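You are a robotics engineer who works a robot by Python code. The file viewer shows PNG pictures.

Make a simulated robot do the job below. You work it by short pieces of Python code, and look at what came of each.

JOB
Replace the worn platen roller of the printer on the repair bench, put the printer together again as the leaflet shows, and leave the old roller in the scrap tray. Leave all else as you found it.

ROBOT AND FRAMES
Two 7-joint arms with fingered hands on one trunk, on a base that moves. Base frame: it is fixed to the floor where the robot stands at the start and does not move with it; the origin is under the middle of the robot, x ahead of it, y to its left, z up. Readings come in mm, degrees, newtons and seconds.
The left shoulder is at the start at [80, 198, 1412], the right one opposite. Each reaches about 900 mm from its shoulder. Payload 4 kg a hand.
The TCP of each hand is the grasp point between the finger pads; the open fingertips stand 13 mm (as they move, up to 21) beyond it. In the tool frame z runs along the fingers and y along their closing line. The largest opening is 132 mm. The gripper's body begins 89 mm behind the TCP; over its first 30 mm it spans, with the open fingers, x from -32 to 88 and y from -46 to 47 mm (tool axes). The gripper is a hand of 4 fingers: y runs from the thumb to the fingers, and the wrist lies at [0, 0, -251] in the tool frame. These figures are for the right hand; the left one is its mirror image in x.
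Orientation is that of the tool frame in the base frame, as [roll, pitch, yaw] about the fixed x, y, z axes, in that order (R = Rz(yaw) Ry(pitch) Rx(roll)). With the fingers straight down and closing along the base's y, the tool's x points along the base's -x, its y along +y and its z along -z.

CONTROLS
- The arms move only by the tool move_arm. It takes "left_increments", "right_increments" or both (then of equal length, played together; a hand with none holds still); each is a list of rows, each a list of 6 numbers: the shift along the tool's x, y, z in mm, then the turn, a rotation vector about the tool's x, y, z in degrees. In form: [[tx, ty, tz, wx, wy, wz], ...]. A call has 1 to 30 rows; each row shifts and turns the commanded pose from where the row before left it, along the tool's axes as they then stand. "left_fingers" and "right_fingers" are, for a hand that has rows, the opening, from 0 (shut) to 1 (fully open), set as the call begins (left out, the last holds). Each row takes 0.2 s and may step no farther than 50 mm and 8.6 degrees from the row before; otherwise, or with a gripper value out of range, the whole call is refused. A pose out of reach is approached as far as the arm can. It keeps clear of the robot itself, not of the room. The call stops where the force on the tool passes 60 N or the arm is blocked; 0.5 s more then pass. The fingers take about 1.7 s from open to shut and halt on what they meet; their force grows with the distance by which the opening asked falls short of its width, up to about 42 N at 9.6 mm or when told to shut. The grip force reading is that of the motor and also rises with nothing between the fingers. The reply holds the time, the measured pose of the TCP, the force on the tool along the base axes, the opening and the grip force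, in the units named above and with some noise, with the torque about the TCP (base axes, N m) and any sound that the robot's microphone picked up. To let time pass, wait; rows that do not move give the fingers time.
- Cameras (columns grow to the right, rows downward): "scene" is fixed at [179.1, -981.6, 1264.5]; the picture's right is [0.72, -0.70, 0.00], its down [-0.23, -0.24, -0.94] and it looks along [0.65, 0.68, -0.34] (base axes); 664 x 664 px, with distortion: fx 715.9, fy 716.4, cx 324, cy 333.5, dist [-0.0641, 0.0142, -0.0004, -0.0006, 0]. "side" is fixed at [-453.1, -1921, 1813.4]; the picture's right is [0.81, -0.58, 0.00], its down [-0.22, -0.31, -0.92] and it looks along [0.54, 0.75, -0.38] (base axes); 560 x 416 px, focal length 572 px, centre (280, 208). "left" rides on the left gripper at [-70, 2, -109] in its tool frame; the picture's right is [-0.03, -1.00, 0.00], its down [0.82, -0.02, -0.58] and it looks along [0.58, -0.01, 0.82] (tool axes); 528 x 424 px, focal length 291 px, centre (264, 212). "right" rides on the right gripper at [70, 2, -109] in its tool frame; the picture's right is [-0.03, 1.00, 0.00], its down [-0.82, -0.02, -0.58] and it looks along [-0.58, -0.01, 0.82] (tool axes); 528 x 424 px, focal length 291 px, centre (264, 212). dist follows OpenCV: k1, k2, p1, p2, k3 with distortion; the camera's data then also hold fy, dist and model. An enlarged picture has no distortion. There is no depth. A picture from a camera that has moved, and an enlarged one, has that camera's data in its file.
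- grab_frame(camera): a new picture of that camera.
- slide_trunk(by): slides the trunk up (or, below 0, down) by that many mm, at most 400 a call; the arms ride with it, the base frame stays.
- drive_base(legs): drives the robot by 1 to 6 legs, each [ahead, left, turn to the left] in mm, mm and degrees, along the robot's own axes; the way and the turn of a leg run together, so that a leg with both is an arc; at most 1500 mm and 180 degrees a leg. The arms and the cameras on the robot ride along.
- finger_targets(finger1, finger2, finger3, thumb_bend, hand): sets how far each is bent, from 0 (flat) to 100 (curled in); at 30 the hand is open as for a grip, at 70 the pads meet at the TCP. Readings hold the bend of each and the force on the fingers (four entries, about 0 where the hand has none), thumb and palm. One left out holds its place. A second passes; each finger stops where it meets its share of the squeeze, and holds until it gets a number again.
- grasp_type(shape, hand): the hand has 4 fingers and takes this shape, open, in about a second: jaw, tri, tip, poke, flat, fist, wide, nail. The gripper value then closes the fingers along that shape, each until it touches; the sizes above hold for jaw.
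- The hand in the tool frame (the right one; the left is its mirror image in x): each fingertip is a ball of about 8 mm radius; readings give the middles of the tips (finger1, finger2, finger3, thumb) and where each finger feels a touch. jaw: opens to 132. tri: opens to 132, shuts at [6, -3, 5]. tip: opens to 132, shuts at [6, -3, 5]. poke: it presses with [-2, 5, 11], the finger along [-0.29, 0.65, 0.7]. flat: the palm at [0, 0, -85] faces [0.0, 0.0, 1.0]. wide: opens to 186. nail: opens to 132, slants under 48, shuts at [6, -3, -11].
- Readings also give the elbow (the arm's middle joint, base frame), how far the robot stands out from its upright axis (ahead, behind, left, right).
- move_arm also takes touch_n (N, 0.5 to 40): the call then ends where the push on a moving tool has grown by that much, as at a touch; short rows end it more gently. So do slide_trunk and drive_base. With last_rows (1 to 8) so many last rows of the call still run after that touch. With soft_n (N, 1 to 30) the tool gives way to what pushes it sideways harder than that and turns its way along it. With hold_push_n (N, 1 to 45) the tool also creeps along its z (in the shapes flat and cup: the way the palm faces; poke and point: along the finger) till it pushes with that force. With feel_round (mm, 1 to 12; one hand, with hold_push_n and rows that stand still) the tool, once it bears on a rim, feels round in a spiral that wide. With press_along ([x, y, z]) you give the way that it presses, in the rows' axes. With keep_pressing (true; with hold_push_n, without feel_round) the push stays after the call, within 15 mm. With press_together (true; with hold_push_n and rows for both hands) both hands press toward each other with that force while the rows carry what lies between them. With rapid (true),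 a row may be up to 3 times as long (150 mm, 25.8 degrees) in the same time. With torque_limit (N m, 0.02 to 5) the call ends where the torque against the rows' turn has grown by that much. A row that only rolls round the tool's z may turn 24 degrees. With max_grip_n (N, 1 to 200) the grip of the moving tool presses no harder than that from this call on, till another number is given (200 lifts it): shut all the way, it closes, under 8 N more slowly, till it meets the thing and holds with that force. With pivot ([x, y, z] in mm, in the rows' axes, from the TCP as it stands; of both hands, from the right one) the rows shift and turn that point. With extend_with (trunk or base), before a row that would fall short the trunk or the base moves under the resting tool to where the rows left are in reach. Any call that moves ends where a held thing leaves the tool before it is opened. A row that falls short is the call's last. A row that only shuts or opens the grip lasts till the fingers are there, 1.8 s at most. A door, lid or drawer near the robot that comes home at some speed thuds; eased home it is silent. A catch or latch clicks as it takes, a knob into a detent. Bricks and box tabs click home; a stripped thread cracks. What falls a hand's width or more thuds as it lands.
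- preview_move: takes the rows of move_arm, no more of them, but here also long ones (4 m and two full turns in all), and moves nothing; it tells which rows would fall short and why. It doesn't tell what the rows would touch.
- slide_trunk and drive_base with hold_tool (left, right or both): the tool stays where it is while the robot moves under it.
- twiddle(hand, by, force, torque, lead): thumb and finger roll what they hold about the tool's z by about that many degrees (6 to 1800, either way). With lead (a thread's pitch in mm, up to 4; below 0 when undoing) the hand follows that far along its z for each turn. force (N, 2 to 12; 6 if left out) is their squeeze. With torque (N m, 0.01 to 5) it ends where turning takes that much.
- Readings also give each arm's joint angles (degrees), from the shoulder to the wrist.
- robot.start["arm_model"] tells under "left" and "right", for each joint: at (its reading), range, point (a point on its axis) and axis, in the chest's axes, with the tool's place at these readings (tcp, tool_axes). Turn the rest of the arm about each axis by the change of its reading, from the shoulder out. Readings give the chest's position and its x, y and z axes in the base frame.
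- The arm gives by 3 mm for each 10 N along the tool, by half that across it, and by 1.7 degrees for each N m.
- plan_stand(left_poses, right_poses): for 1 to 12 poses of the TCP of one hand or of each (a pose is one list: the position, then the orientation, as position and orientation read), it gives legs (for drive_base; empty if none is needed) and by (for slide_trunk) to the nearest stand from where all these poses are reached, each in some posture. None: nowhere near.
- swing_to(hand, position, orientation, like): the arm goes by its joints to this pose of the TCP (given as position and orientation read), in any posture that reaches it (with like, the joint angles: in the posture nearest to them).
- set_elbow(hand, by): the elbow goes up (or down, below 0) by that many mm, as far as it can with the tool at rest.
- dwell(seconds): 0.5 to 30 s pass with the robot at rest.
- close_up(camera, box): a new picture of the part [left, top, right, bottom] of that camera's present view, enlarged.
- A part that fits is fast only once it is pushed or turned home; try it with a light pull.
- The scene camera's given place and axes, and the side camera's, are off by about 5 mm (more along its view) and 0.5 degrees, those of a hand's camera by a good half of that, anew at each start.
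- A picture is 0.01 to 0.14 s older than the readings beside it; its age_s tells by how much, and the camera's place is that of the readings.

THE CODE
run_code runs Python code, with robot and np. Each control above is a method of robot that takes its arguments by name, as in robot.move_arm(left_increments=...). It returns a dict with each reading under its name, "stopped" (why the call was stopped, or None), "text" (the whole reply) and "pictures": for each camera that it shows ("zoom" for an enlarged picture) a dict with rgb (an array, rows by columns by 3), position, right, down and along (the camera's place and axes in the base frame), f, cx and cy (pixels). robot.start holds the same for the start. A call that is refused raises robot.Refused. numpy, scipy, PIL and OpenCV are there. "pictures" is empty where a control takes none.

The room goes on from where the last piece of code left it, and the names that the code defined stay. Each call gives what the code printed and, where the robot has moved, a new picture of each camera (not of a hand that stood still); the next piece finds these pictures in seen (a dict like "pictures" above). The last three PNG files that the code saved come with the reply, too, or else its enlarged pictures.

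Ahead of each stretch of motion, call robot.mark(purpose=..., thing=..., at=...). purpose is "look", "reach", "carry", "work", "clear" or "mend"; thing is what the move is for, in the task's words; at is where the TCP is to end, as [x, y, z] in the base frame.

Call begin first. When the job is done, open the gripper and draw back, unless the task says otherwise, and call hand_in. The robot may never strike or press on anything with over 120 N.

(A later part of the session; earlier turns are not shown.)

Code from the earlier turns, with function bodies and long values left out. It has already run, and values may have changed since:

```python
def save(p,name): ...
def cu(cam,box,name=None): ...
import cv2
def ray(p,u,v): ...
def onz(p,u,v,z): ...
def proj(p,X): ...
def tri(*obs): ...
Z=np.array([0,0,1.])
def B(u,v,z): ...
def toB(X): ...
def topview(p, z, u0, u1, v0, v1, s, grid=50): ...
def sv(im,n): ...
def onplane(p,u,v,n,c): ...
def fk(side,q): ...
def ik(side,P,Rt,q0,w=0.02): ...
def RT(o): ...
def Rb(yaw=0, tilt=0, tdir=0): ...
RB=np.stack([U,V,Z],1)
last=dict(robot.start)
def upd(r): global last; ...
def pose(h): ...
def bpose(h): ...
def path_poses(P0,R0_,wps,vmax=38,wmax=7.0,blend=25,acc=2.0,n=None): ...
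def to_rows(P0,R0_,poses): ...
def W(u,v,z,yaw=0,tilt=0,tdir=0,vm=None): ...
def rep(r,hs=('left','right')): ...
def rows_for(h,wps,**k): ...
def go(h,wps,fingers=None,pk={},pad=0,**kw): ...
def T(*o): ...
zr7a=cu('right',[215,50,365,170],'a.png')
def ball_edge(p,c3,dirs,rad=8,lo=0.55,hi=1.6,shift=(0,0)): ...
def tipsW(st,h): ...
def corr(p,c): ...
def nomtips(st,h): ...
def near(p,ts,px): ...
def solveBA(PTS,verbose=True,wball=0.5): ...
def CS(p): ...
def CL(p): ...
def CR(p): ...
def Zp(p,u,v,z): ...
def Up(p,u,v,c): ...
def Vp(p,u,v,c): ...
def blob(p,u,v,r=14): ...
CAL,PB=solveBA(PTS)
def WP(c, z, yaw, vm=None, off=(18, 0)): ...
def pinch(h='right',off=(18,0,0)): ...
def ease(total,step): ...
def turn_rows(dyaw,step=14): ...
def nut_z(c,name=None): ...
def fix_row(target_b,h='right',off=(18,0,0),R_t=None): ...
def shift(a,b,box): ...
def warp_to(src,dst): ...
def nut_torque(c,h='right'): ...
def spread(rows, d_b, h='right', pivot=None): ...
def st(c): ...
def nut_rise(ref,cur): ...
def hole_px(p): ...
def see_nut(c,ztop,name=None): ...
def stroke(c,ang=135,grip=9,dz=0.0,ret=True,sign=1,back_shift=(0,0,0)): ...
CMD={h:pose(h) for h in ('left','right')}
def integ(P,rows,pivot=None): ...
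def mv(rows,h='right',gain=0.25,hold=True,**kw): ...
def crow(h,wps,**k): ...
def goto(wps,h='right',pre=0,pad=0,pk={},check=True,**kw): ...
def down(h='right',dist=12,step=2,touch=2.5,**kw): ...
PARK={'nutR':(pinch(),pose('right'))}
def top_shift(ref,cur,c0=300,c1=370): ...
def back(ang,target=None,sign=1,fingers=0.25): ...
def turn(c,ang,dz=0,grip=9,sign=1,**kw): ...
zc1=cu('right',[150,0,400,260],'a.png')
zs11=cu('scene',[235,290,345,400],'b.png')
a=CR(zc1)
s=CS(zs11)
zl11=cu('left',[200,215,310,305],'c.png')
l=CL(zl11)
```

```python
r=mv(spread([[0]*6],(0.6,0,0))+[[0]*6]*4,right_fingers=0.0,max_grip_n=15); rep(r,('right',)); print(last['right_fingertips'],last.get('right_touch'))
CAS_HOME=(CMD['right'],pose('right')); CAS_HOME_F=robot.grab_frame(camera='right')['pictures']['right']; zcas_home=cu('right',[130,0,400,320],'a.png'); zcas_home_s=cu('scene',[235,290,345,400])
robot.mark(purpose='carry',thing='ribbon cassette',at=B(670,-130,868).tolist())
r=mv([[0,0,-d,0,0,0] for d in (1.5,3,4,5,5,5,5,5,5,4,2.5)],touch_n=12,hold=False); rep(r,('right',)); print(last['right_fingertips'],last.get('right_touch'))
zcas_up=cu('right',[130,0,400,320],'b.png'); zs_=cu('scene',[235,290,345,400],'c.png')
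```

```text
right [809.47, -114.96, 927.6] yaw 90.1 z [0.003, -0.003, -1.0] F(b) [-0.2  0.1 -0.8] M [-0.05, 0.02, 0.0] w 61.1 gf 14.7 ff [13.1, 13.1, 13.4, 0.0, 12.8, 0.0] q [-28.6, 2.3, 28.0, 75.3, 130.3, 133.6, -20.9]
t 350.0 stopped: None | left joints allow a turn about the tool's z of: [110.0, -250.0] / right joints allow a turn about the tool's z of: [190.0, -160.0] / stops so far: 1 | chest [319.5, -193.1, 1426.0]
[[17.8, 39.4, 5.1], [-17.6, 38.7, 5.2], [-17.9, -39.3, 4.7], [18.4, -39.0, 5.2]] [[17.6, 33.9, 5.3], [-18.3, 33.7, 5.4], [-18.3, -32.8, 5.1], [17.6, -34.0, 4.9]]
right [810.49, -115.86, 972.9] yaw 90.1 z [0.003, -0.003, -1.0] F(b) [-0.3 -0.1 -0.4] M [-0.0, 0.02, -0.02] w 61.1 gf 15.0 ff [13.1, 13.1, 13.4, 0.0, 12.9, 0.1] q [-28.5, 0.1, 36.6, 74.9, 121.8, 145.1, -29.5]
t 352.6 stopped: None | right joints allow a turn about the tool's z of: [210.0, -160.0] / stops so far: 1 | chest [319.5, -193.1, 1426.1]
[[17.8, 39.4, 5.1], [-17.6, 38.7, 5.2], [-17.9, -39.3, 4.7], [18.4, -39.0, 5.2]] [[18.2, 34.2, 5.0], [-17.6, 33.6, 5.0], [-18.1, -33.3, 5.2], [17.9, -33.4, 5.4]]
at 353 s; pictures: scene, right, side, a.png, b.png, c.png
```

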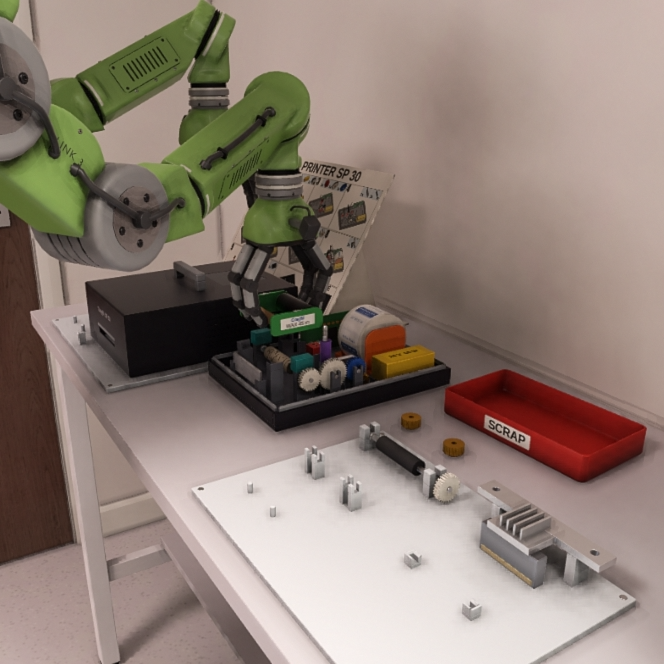

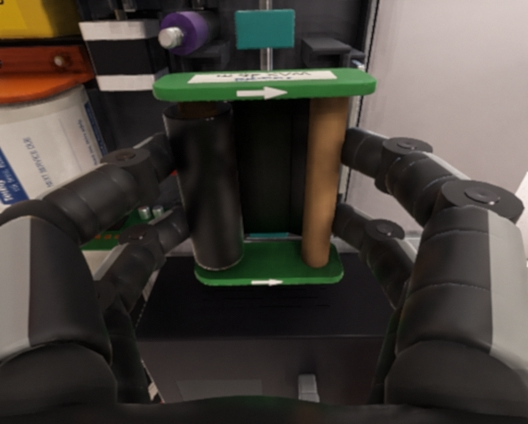

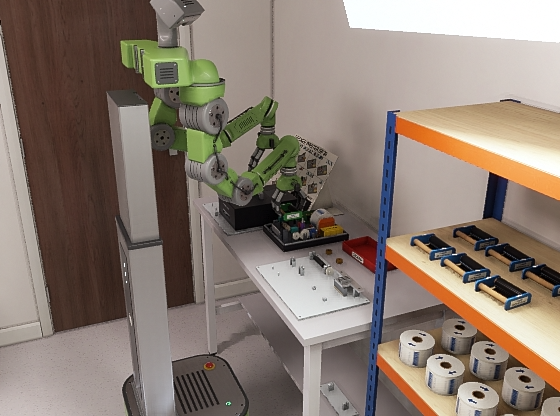

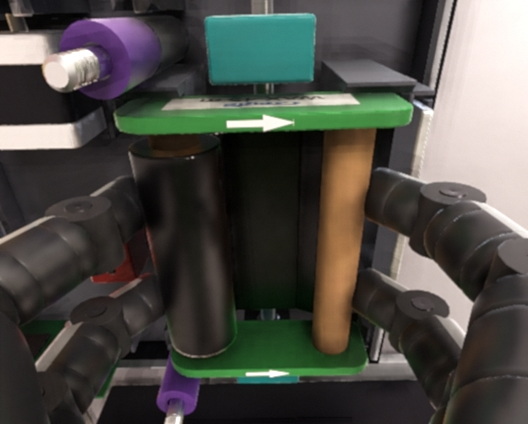

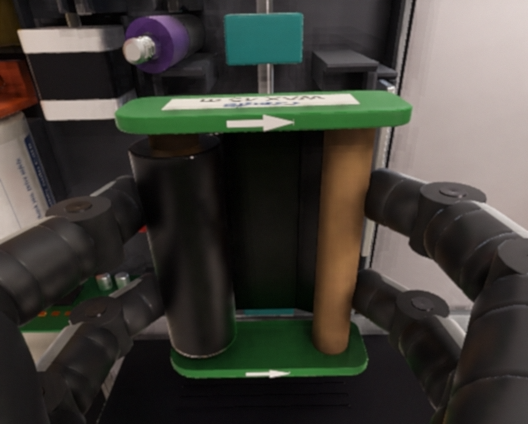

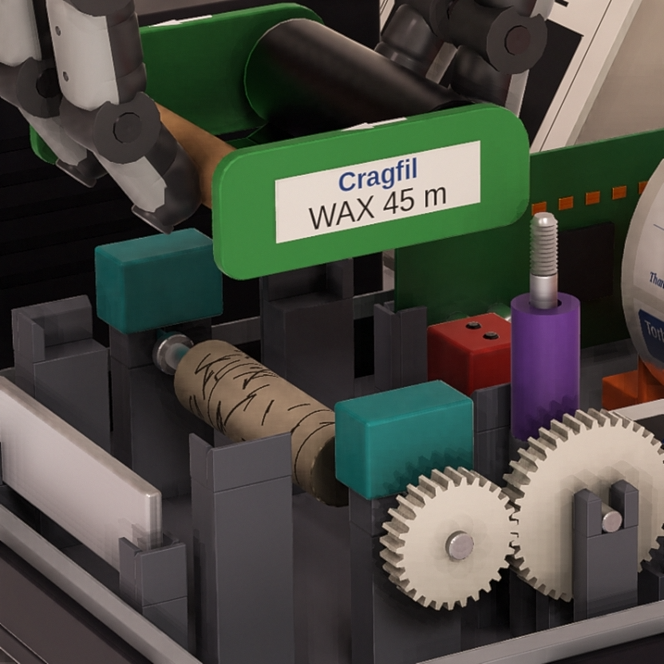

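```python
CAS_UP_F=seen['right']
for P in [(662,-110,868),(700,-225,865)]:
    q,e=ik('right',np.array(P)-[351,-122,1428],Rb(90),np.array(last['right_joint angles'])); print(q,e)
r=goto([W(760,-114,975,90),W(668,-110,935,90),W(665,-110,876,90,vm=18)],pk=dict(blend=30,vmax=30))
if r and not r['stopped']: r=down(dist=14,step=1.5,touch=2.5)
```

```text
[-41.8 -17.8  25.2  91.7 137.5 123.   -0.8] 0.015466020159482981
[-19.  -23.3  26.8  94.6 138.3 121.5 -22.7] 0.013492534523811201
right [664.54, -110.99, 875.1] yaw 89.9 z [-0.0, 0.0, -1.0] F(b) [ 0.8 -0.4 -1.1] M [0.01, 0.0, 0.03] w 61.1 gf 15.2 ff [13.1, 13.1, 13.5, 0.1, 12.9, 0.0] q [-41.7, -16.2, 21.7, 96.6, 134.4, 127.8, -3.8]
t 355.2 stopped: None | left joints allow a turn about the tool's z of: [100.0, -250.0] / right joints allow a turn about the tool's z of: [180.0, -170.0] / stops so far: 1 | chest [318.8, -194.2, 1422.2]
   cmd [ 664.9 -110.2  875.8] rows 11
right [663.64, -110.16, 869.0] yaw 89.9 z [-0.0, 0.0, -1.0] F(b) [ 0.3 -0.3 -0.7] M [0.02, -0.03, 0.0] w 61.1 gf 15.3 ff [13.2, 13.3, 13.5, 0.1, 13.1, 0.0] q [-42.0, -15.9, 20.8, 96.2, 135.4, 126.1, -2.5]
t 357.2 stopped: stopped in row 8 (right hand): the force on the tool changed by as much as was asked; the commanded pose now lies on the row's line, as far along as the tool got | right joints allow a turn about the tool's z of: [170.0, -170.0] / stops so far: 1 / stopped in row 8 (right hand): the force on the tool changed by as much as was asked; the commanded pose now lies on the row's line, as far along as the tool got | chest [318.9, -194.2, 1422.1]
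at 357 s; pictures: scene, right, side
```

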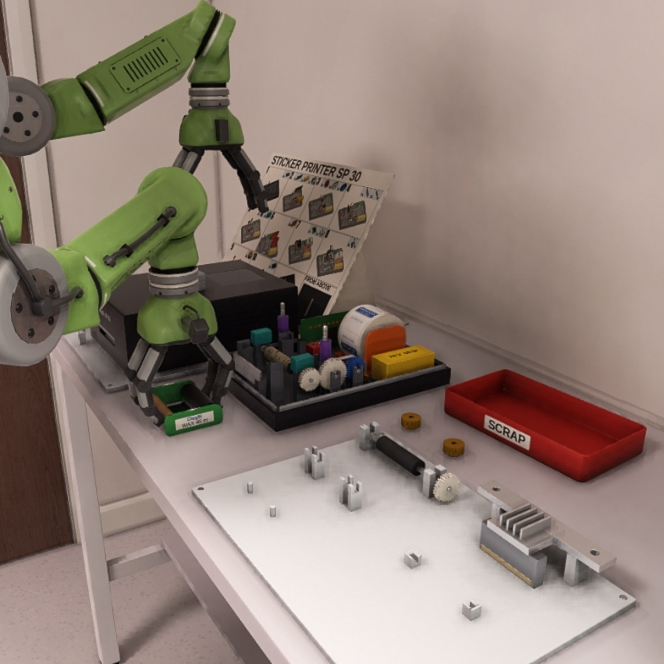

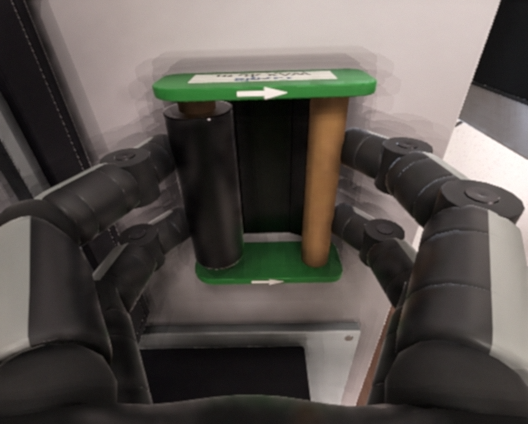

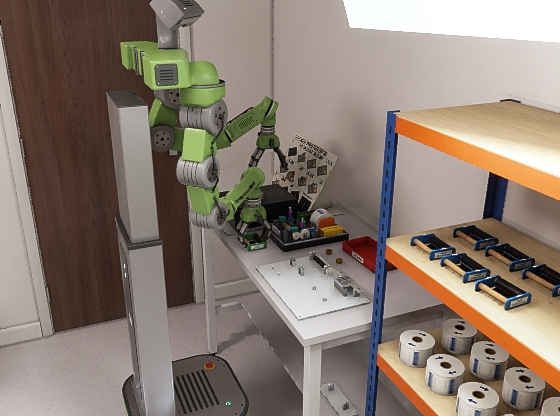

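```python
PARK['cas']=(toB(CMD['right'][0]),CMD['right']); CAS_PARK_F=seen['right']
zs12=cu('scene',[262,335,342,415],'a.png'); zs12b=cu('scene',[228,310,308,390],'b.png'); zl12=cu('left',[205,225,305,345],'c.png')
```

```text
at 357 s; pictures: a.png, b.png, c.png
```

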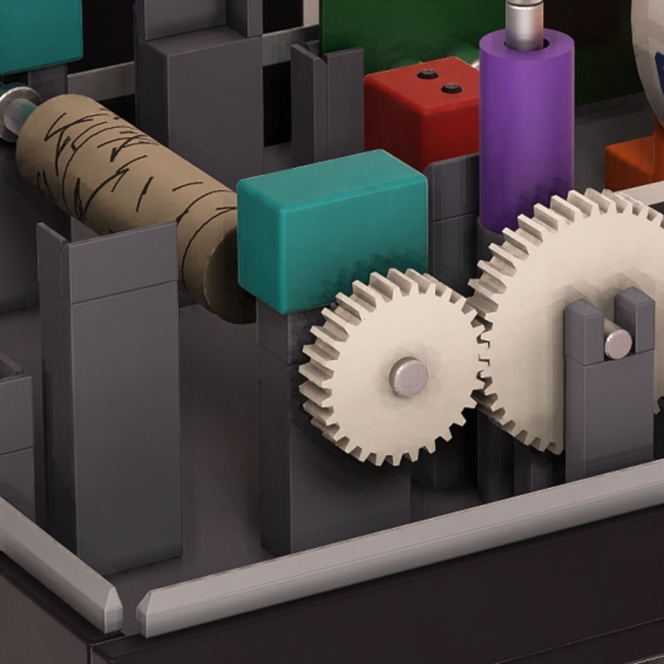

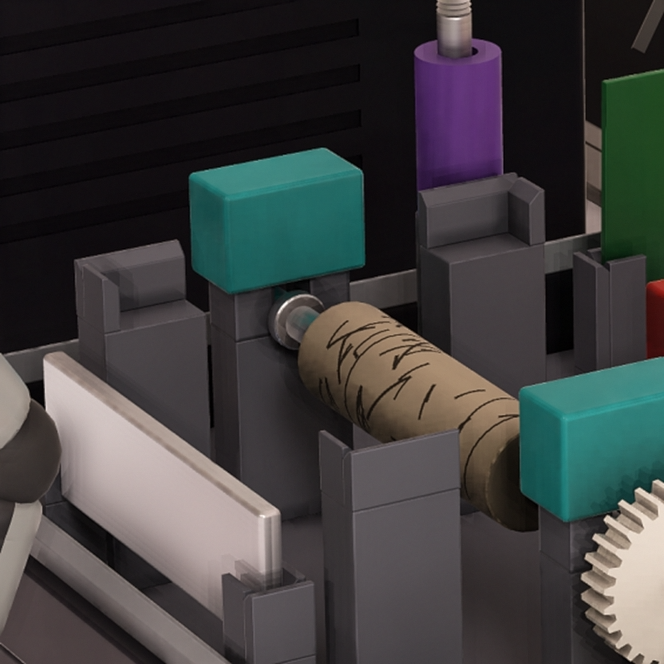

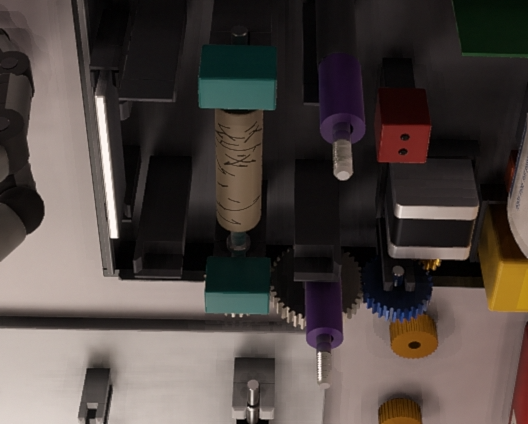

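```python
s=CS(zs12);sb=CS(zs12b);ra=CR(zr7a)
print('cap R top corners',[Zp(s,*q,924.3) for q in [(237,180),(277,211),(428,178),(382,149)]],'bottom',Vp(s,277,315,-179))
print('cap L top corners',[Zp(sb,*q,924.3) for q in [(190,174),(225,201),(364,172),(323,147)]])
print('shaft end',Vp(s,410,377,-197.2))
print('gear top teeth (hand cam, before slide)',Zp(ra,300,110,914.8),Zp(ra,300,82,914.8),'big',Zp(ra,130,122,922),Zp(ra,130,94,922))
print('gear face',[Vp(s,*q,-194.5) for q in [(405,283),(405,466),(322,385),(490,365)]])
print('front R seat',[Vp(s,*q,-163.5) for q in [(68,244),(178,223),(70,303)]], Up(s,37,224,765))
print('rear L seat',[Vp(sb,*q,-65.5) for q in [(420,191),(515,173)]])
print('front L seat',[Vp(sb,*q,-65.5) for q in [(76,258),(178,239)]])
print('big gear top',Vp(s,608,190,-190))
print('old roller ends',Vp(sb,338,352,-80),'collar',Vp(sb,297,322,-63))
```

```text
cap R top corners [array([ 793.2, -166.2,  924.3]), array([ 792.1, -180.7,  924.3]), array([ 818.9, -181. ,  924.3]), array([ 819.1, -166.6,  924.3])] bottom [ 792.8 -179.   906.3]
cap L top corners [array([793.6, -49.6, 924.3]), array([792.6, -65. , 924.3]), array([819.4, -64.4, 924.3]), array([819.4, -49.1, 924.3])]
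shaft end [ 805.9 -197.2  899.6]
gear top teeth (hand cam, before slide) [ 807.9 -188.7  914.8] [ 808.2 -193.8  914.8] big [ 841.4 -188.8  922. ] [ 841.1 -193.8  922. ]
gear face [array([ 806.7, -194.5,  914.1]), array([ 806.5, -194.5,  883.4]), array([ 791.9, -194.5,  900.4]), array([ 821.9, -194.5,  896.9])]
front R seat [array([ 764.9, -163.5,  918.7]), array([ 784.1, -163.5,  918.1]), array([ 764.9, -163.5,  908.9])] [ 765.  -152.9  918.4]
rear L seat [array([829.5, -65.5, 919.3]), array([848.2, -65.5, 919.1])]
front L seat [array([764.5, -65.5, 919.6]), array([783.4, -65.5, 919.4])]
big gear top [ 846.4 -190.   919.6]
old roller ends [805.5 -80.  899.2] collar [806.4 -63.  899. ]
at 357 s; pictures: none, as the robot has not moved
```

```python
CAPOFF=np.array([-18,0,5.])
def WC(u,v,z,yaw=0,tilt=18,vm=None):
    R_=Rb(yaw,tilt,180); c=np.array([u,v,z])-R_@CAPOFF
    w=(B(*c),RB@R_); return w+(vm,) if vm else w
def cpinch(cmd=False):
    p,R_=CMD['right'] if cmd else pose('right'); return toB(p+R_@CAPOFF)
robot.mark(purpose='reach',thing='left bearing cap',at=WC(806,-57,920)[0].tolist())
p=toB(CMD['right'][0])
r=goto([W(p[0],p[1],915,90,vm=18),W(680,-105,960,75),WC(806,-57,985)],pre=1,pad=1,pk=dict(blend=25,vmax=30,wmax=8),right_fingers=0.62,max_grip_n=200)
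print(cpinch())
```

```text
right [789.97, -57.92, 993.4] yaw 0.23 z [-0.306, -0.003, -0.952] F(b) [ 0.3 -0.4  0.4] M [0.04, -0.0, -0.01] w 80.9 gf 0.0 ff [0.1, 0.1, 0.0, 0.0, 0.0, 0.0] q [-31.0, 12.3, 47.9, 39.9, 124.6, 154.1, 58.5]
t 362.3 stopped: None | left joints allow a turn about the tool's z of: [100.0, -250.0] / right joints allow a turn about the tool's z of: [120.0, -240.0] / stops so far: 1 | chest [320.3, -192.5, 1431.9]
   cmd [790.3 -57.2 994.8] rows 19
[805.6 -57.9 983.1]
at 362 s; pictures: scene, right, side
```

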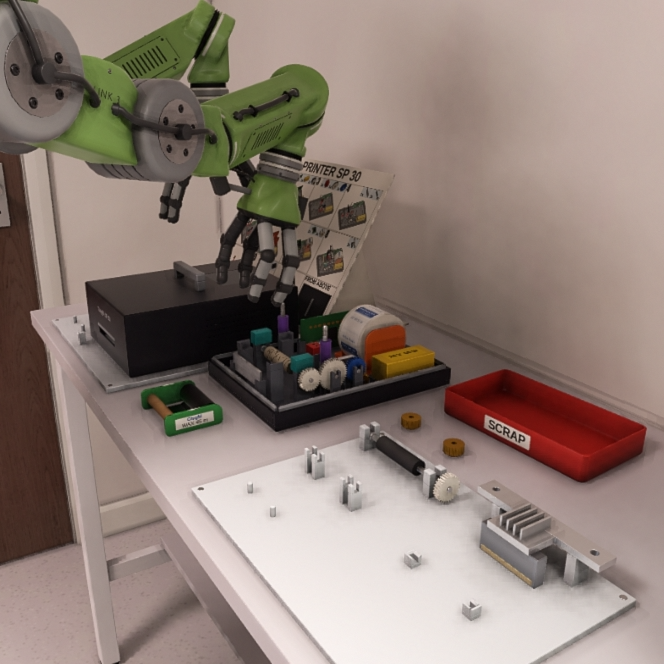

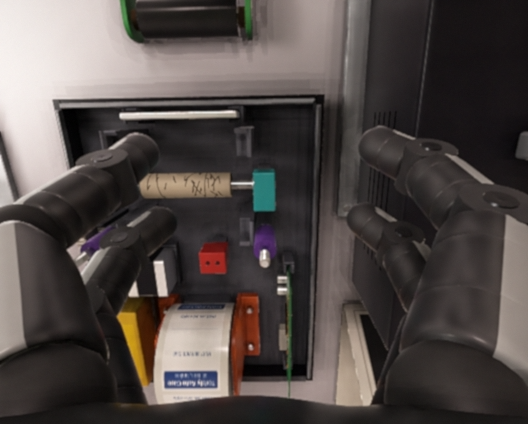

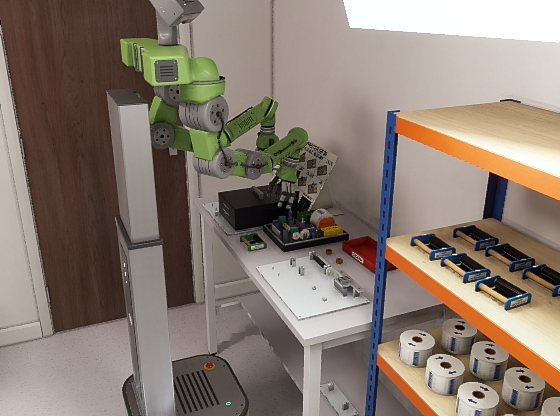

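```python
V12=dict(seen)
zk=cu('right',[190,140,310,236],'a.png'); zk2=cu('right',[40,85,340,235],'b.png')
def Ccmd(p,h='right'):
    # picture data re-based from the (noisy) reading to the tracked commanded pose, then calibrated
    pm,Rm=pose(h); pc,Rc=CMD[h]; D=Rc@Rm.T; q=dict(p)
    q['position']=pc+D@(np.array(p['position'])-pm)
    for k in ('right','down','along'): q[k]=D@np.array(p[k])
    return corr(q,CAL[h])
def color_quad(p,lo=75,hi=100,smin=90):
    hsv=cv2.cvtColor(p['rgb'],cv2.COLOR_RGB2HSV); m=((hsv[...,0]>lo)&(hsv[...,0]<hi)&(hsv[...,1]>smin)&(hsv[...,2]>25)).astype(np.uint8)
    n,lab,stt,cen=cv2.connectedComponentsWithStats(m); k=1+np.argmax(stt[1:,4]); return stt[k],lab==k
print(color_quad(zk)[0])
```

```text
[  277   127    99   189 17221]
at 362 s; pictures: a.png, b.png
```

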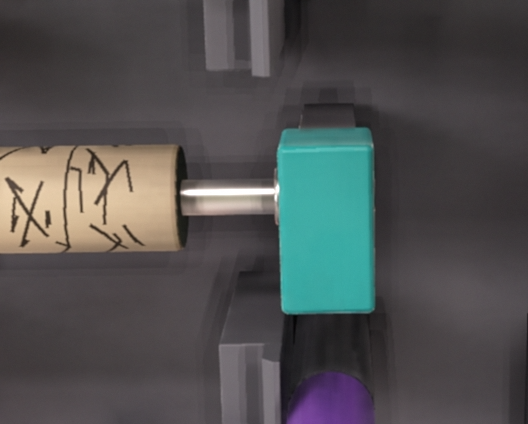

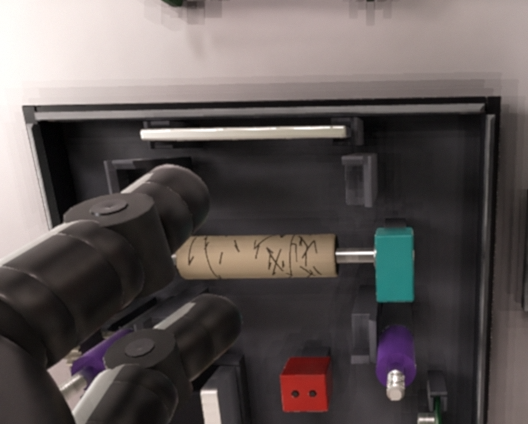

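```python
for a in (CR(zk),Ccmd(zk)):
    print([Zp(a,*q,924.3) for q in [(278,146),(375,145),(282,314),(374,313)]],'rubber end',Zp(a,186,197,899.5),'collar',Zp(a,274,197,899.5),'rubber w',Zp(a,100,145,899.5),Zp(a,100,252,899.5))
a=CR(zk2); print('rubber',Zp(a,174,258,899.5),Zp(a,338,256,899.5),'base front',Zp(a,23,106,874),Zp(a,501,97,874))
```

```text
[array([792.1, -64.3, 924.3]), array([792.2, -49.8, 924.3]), array([818.6, -64.5, 924.3]), array([818.6, -50.1, 924.3])] rubber end [805.  -81.7 899.5] collar [805.3 -66.6 899.5] rubber w [795.7 -95.9 899.5] [814.5 -97.3 899.5]
[array([792.5, -63.6, 924.3]), array([792.6, -49. , 924.3]), array([819.2, -63.9, 924.3]), array([819.3, -49.4, 924.3])] rubber end [805.3 -81.2 899.5] collar [805.7 -65.9 899.5] rubber w [796.  -95.4 899.5] [814.9 -96.8 899.5]
rubber [ 804.9 -153.   899.5] [805.3 -81.9 899.5] base front [ 740.5 -221.5  874. ] [741.3  -9.9 874. ]
at 362 s; pictures: none, as the robot has not moved
```

```python
r=goto([WC(805.8,-56.8,945,vm=12),WC(805.8,-56.8,920.3,vm=7)],pad=1,pk=dict(blend=8),right_fingers=0.19)
print(cpinch(),last['right_fingertips'])
zk=cu('right',[170,120,350,290],'a.png'); zs_=cu('scene',[225,290,315,380],'b.png')
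```

```text
right [789.63, -57.79, 931.2] yaw 0.2 z [-0.306, -0.001, -0.952] F(b) [-0.1 -0.5  0.2] M [-0.0, -0.03, -0.01] w 24.3 gf 0.0 ff [0.1, 0.1, 0.0, 0.1, 0.0, 0.0] q [-31.1, 16.4, 33.9, 42.5, 137.0, 138.0, 70.1]
t 365.1 stopped: None | left joints allow a turn about the tool's z of: [110.0, -250.0] / right joints allow a turn about the tool's z of: [110.0, -250.0] / stops so far: 1 | chest [320.6, -192.5, 1431.9]
   cmd [790.1 -57.  930.8] rows 10
[805.2 -57.7 920.9] [[18.5, 20.5, 4.8], [-18.4, 20.2, 5.3], [-18.2, -20.1, 5.0], [18.8, -20.0, 5.1]]
at 365 s; pictures: scene, right, side, a.png, b.png
```

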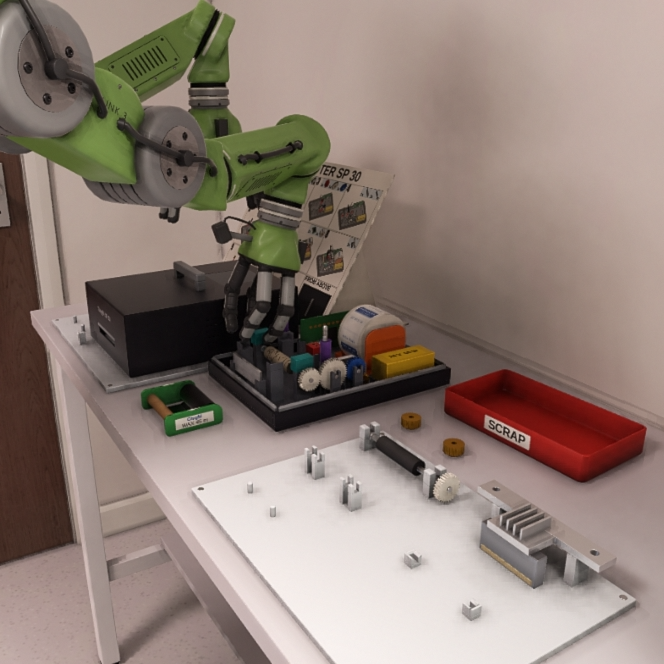

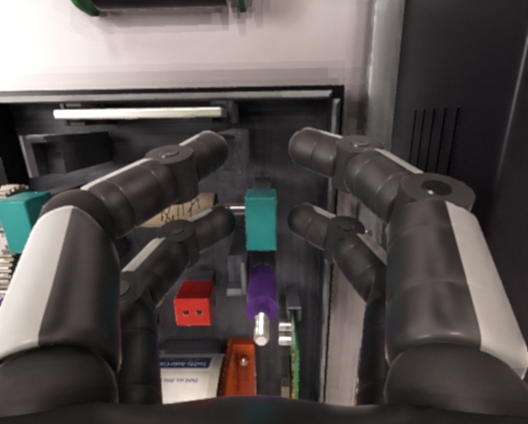

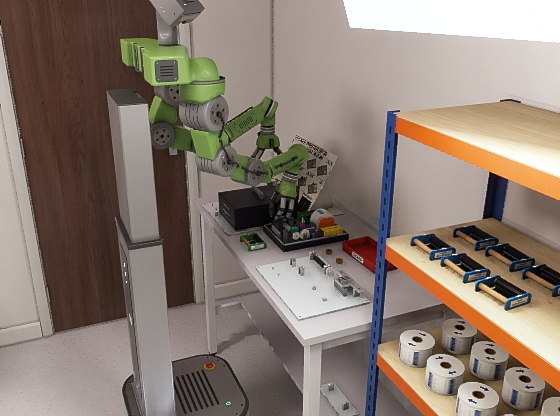

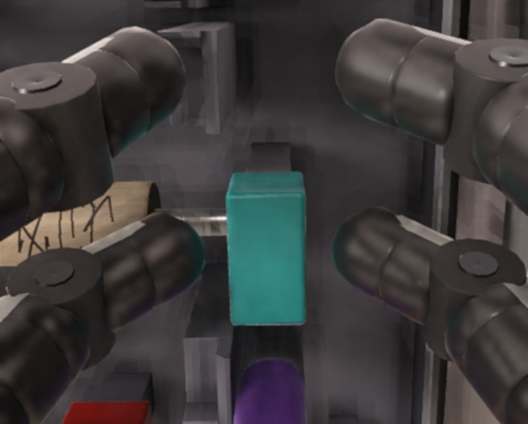

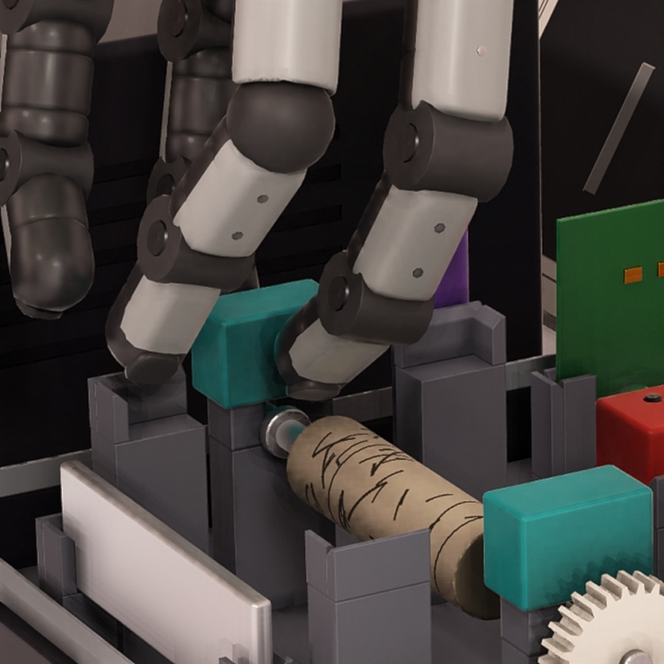

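```python
def vrows(ds,h='right'):
    t=CMD[h][1].T@Z; return [[float(t[0]*d),float(t[1]*d),float(t[2]*d),0,0,0] for d in ds]
r=mv([[0]*6]*4,right_fingers=0.0,max_grip_n=15); rep(r,('right',)); print(cpinch(),last['right_fingertips'],last.get('right_touch'))
CAPL_HOME=(CMD['right'],pose('right')); zcapL_home=cu('right',[170,120,350,290],'a.png')
robot.mark(purpose='work',thing='left bearing cap',at=WC(805.8,-56.8,950)[0].tolist())
r=mv(vrows([1,2,3,3,4,4,4,4,3,2]),touch_n=10,hold=False); rep(r,('right',)); print(cpinch(),last['right_fingertips'],last.get('right_touch'))
zcapL_up=cu('right',[170,120,350,290],'b.png'); zs_=cu('scene',[225,290,315,380],'c.png')
```

```text
right [789.49, -57.61, 930.9] yaw 0.3 z [-0.306, -0.002, -0.952] F(b) [ 0.2  1.2 -1.4] M [0.04, 0.04, 0.0] w 3.5 gf 15.2 ff [0.1, 14.1, 13.3, 0.0, 0.0, 0.1] q [-31.1, 16.4, 33.8, 42.5, 137.0, 137.9, 70.1]
t 366.9 stopped: None | left joints allow a turn about the tool's z of: [110.0, -250.0] / right joints allow a turn about the tool's z of: [110.0, -250.0] / stops so far: 1 | chest [320.7, -192.3, 1431.9]
[805.1 -57.5 920.6] [[17.8, 4.8, 3.6], [-18.1, 11.6, 4.8], [-18.6, -13.3, 5.8], [18.4, -5.7, 4.4]] [None, [-18.5, 7.2, 5.5], [-17.8, -8.1, 4.3], None]
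right [791.28, -56.91, 960.7] yaw 0.27 z [-0.304, 0.0, -0.953] F(b) [-0.1  0.4 -0.2] M [-0.03, 0.03, 0.01] w 3.6 gf 14.6 ff [0.1, 13.6, 13.6, 0.0, 0.1, 0.1] q [-31.1, 14.3, 40.6, 41.6, 131.7, 145.1, 65.3]
t 369.3 stopped: None | right joints allow a turn about the tool's z of: [120.0, -250.0] / heard: pop / stops so far: 1 | chest [320.6, -192.5, 1431.9]
[806.9 -56.8 950.5] [[17.8, 4.8, 3.6], [-18.1, 11.6, 4.8], [-18.6, -13.3, 5.8], [18.4, -5.7, 4.4]] [None, [-18.7, 7.6, 4.7], [-17.8, -8.4, 5.1], None]
at 369 s; pictures: scene, right, side, a.png, b.png, c.png
```

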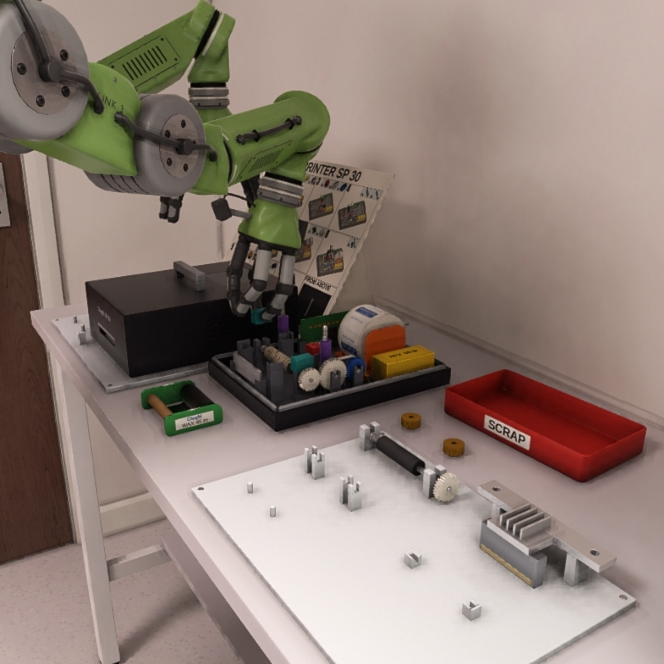

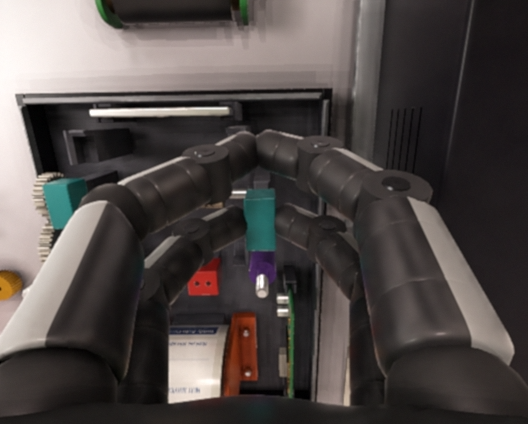

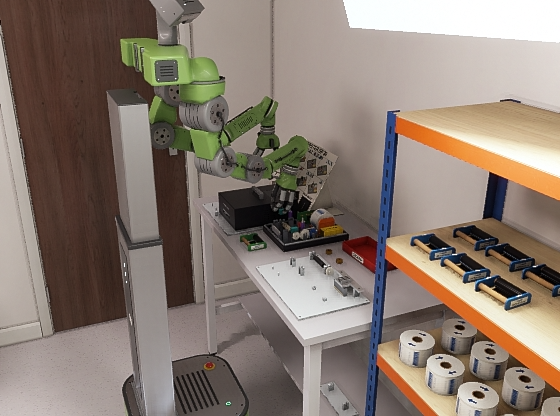

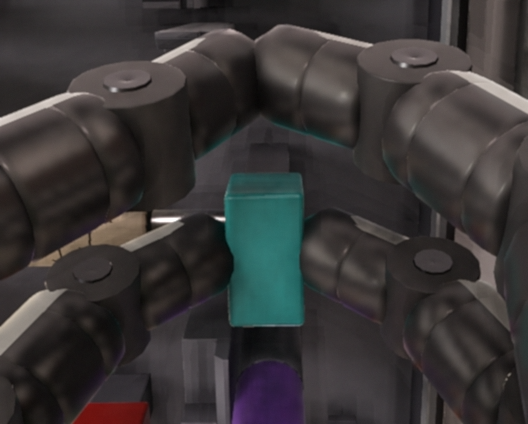

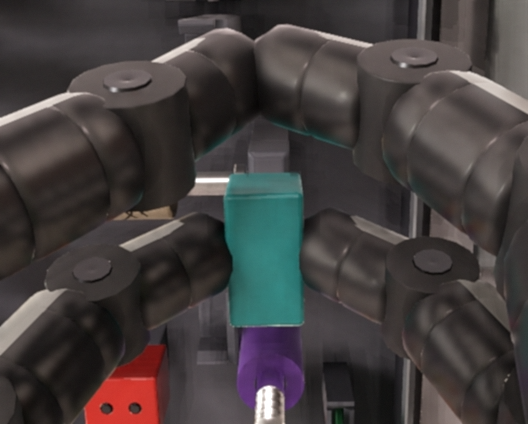

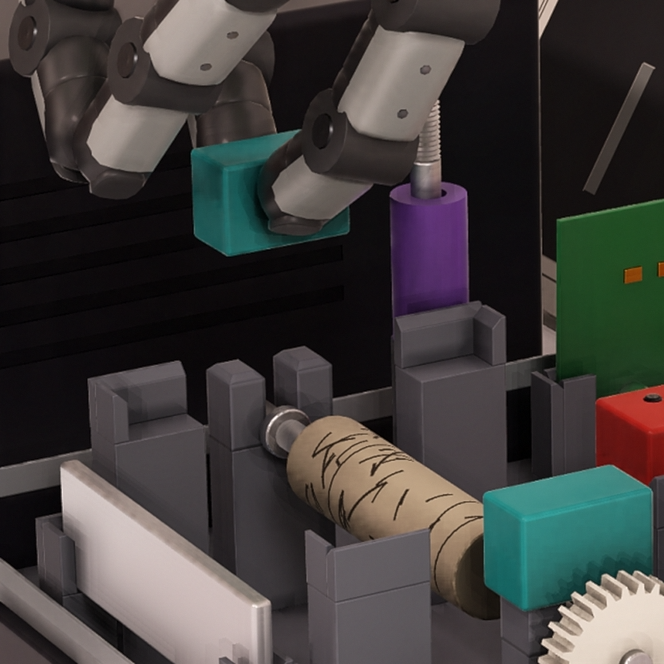

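```python
CAPL_UP_S=zs_
robot.mark(purpose='carry',thing='left bearing cap',at=WC(700,-203,864)[0].tolist())
r=goto([WC(790,-85,962),WC(700,-203,935),WC(700,-203,871,vm=18)],pk=dict(blend=30,vmax=30))
if r and not r['stopped']: r=down(dist=14,step=1.5,touch=2.5)
print(cpinch()); PARK['capL']=(cpinch(True),CMD['right'])
zk=cu('right',[170,120,350,290],'a.png')
```

```text
right [684.22, -202.39, 882.5] yaw 0.07 z [-0.311, 0.001, -0.951] F(b) [0.5 0.2 0.6] M [-0.0, 0.02, -0.01] w 3.6 gf 14.8 ff [0.0, 13.6, 13.4, 0.0, 0.1, 0.0] q [-19.2, -25.4, 56.4, 59.4, 134.4, 137.0, 58.3]
t 372.7 stopped: None | left joints allow a turn about the tool's z of: [100.0, -250.0] / right joints allow a turn about the tool's z of: [130.0, -240.0] / stops so far: 1 | chest [319.6, -193.2, 1433.4]
   cmd [ 684.4 -202.8  881.6] rows 12
right [686.31, -201.63, 874.7] yaw 0.17 z [-0.312, 0.001, -0.95] F(b) [-0.4  0.2  0.1] M [0.01, -0.02, 0.02] w 3.7 gf 14.8 ff [0.0, 14.5, 14.5, 0.0, 0.0, 0.1] q [-19.3, -24.4, 54.5, 59.3, 135.5, 135.5, 59.3]
t 375.4 stopped: stopped in row 10 (right hand): the force on the tool changed by as much as was asked; the commanded pose now lies on the row's line, as far along as the tool got | right joints allow a turn about the tool's z of: [120.0, -240.0] / stops so far: 1 / stopped in row 10 (right hand): the force on the tool changed by as much as was asked; the commanded pose now lies on the row's line, as far along as the tool got | chest [320.0, -193.3, 1433.4]
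[ 701.8 -201.6  864.3]
at 375 s; pictures: scene, right, side, a.png
```

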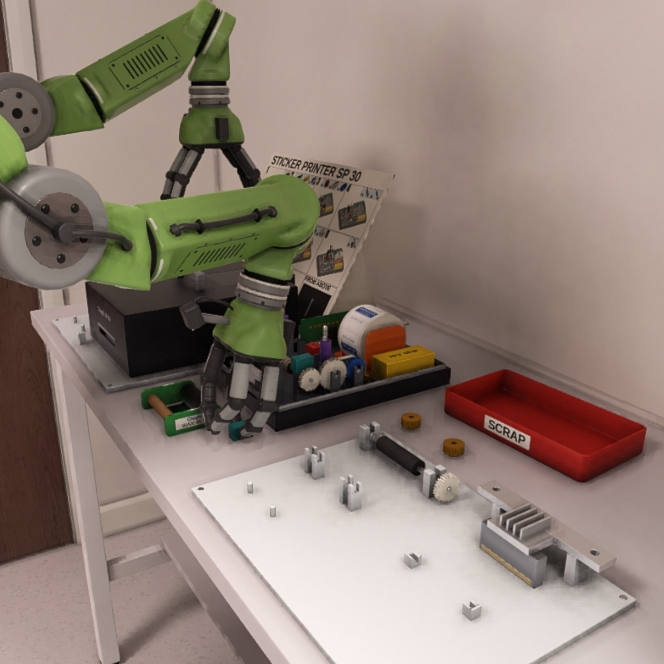

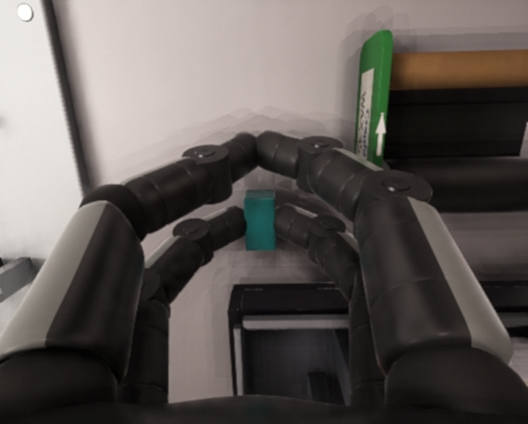

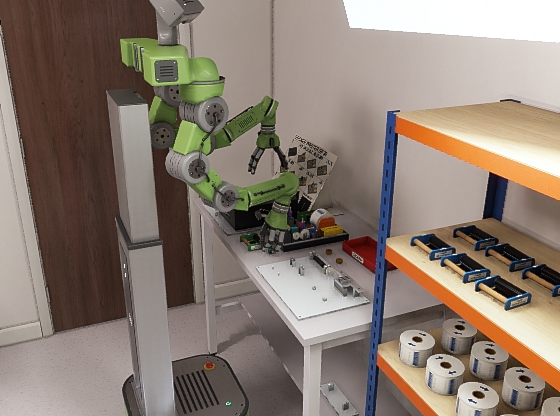

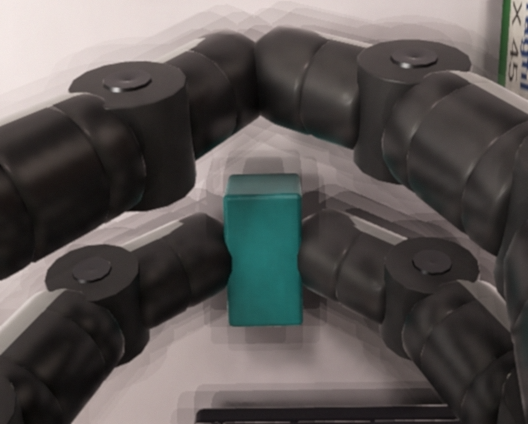

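```python
robot.mark(purpose='reach',thing='right bearing cap',at=WC(801,-173,922)[0].tolist())
c=cpinch(True)
r=goto([WC(c[0],c[1],900,vm=15),WC(730,-192,955),WC(801,-173,962),WC(801,-173,936,vm=10)],pre=1,pad=1,pk=dict(blend=20,vmax=28),right_fingers=0.165,max_grip_n=200)
print(cpinch(),last['right_fingertips'])
zk=cu('right',[170,120,350,290],'a.png'); zs_=cu('scene',[262,320,342,400],'b.png')
```

```text
right [784.15, -173.97, 944.7] yaw -0.43 z [-0.311, 0.004, -0.951] F(b) [-0.2 -0.   0.1] M [0.01, -0.02, 0.0] w 20.2 gf 0.1 ff [0.0, 0.0, 0.0, 0.1, 0.1, 0.0] q [-18.4, -4.2, 58.8, 39.9, 128.5, 145.1, 52.5]
t 379.7 stopped: None | left joints allow a turn about the tool's z of: [110.0, -250.0] / right joints allow a turn about the tool's z of: [130.0, -240.0] / stops so far: 1 | chest [320.6, -194.1, 1432.8]
   cmd [ 785.1 -173.2  945.9] rows 14
[ 799.7 -174.1  934.4] [[18.4, 18.3, 4.6], [-18.1, 19.5, 4.9], [-17.9, -18.6, 6.0], [17.3, -19.3, 5.5]]
at 380 s; pictures: scene, right, side, a.png, b.png
```

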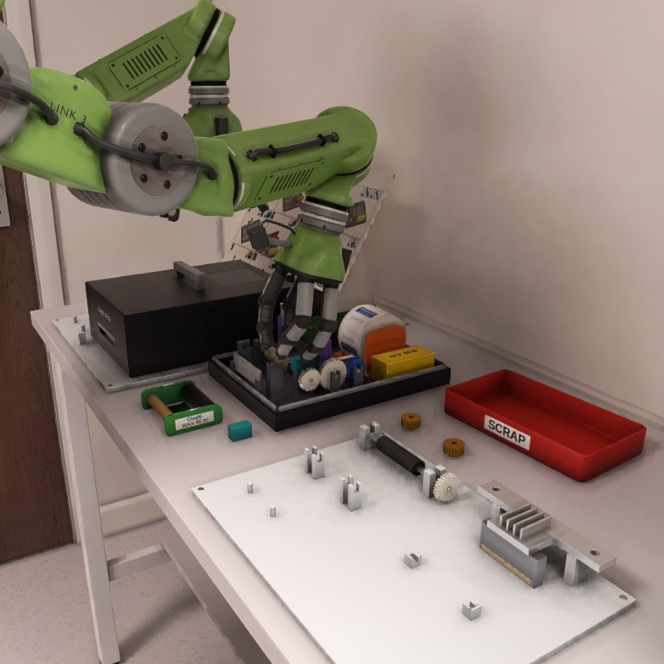

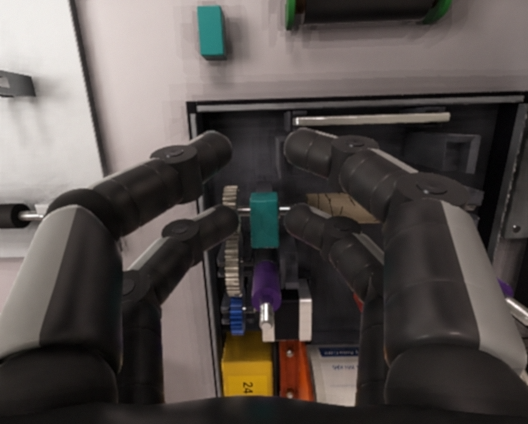

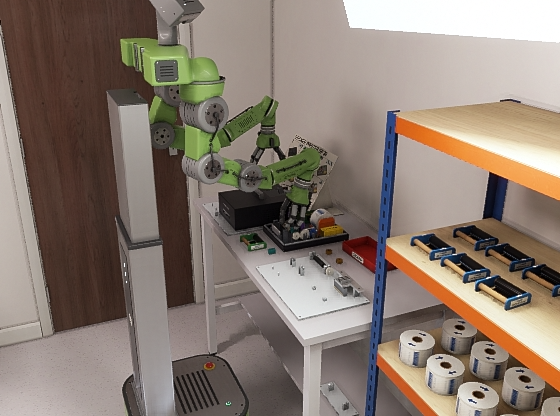

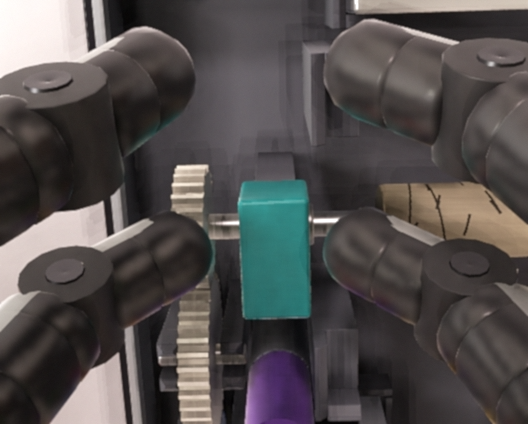

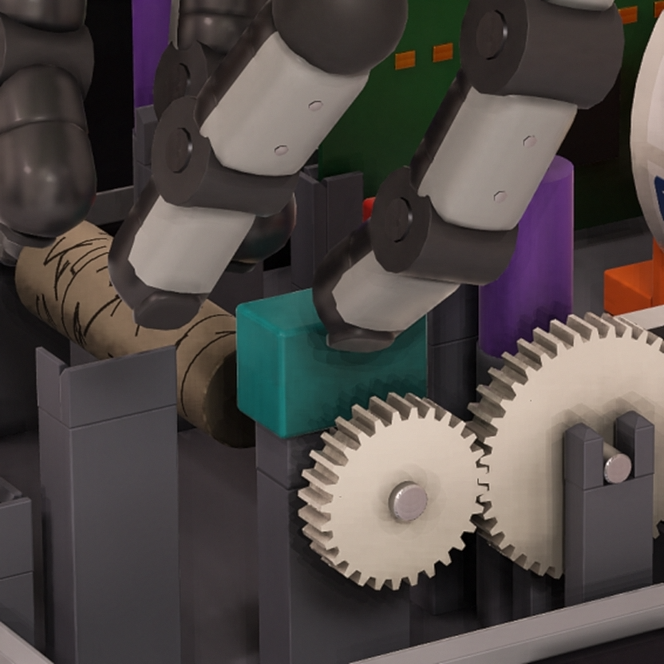

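```python
a=Ccmd(zk); print([Zp(a,*q,924.3) for q in [(239,197),(309,196),(243,318),(310,317)]])
c=cpinch(True)
r=goto([WC(801,c[1]+1.3,927),WC(801,c[1]+1.3,920.3,vm=1.3)],pk=dict(vmax=4,blend=2,acc=1),touch_n=1.8,hold=False,check=False)
print(cpinch(),last['right_finger forces'],last.get('right_touch'))
zk=cu('right',[170,120,350,290],'a.png'); zs_=cu('scene',[262,320,342,400],'b.png')
```

```text
[array([ 793.8, -178.9,  924.3]), array([ 793.9, -164.6,  924.3]), array([ 820.8, -179.2,  924.3]), array([ 820.9, -164.7,  924.3])]
right [783.15, -174.09, 934.0] yaw 0.07 z [-0.311, 0.001, -0.951] F(b) [-0.3 -0.2  0. ] M [-0.01, -0.01, 0.0] w 20.7 gf 0.1 ff [0.1, 0.0, 0.0, 0.1, 0.0, 0.0] q [-18.7, -3.4, 56.2, 40.6, 129.9, 143.0, 53.6]
t 381.7 stopped: stopped in row 7 (right hand): the force on the tool changed by as much as was asked; the commanded pose now lies on the row's line, as far along as the tool got | right joints allow a turn about the tool's z of: [130.0, -240.0] / stops so far: 1 / stopped in row 7 (right hand): the force on the tool changed by as much as was asked; the commanded pose now lies on the row's line, as far along as the tool got | chest [320.7, -194.1, 1432.8]
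   cmd [ 783.2 -174.1  934. ] rows 9
[ 798.7 -174.1  923.7] [0.1, 0.0, 0.0, 0.1, 0.0, 0.0] [None, [-18.4, 7.0, 4.5], [-17.6, -9.0, 5.0], None]
at 382 s; pictures: scene, right, side, a.png, b.png
```

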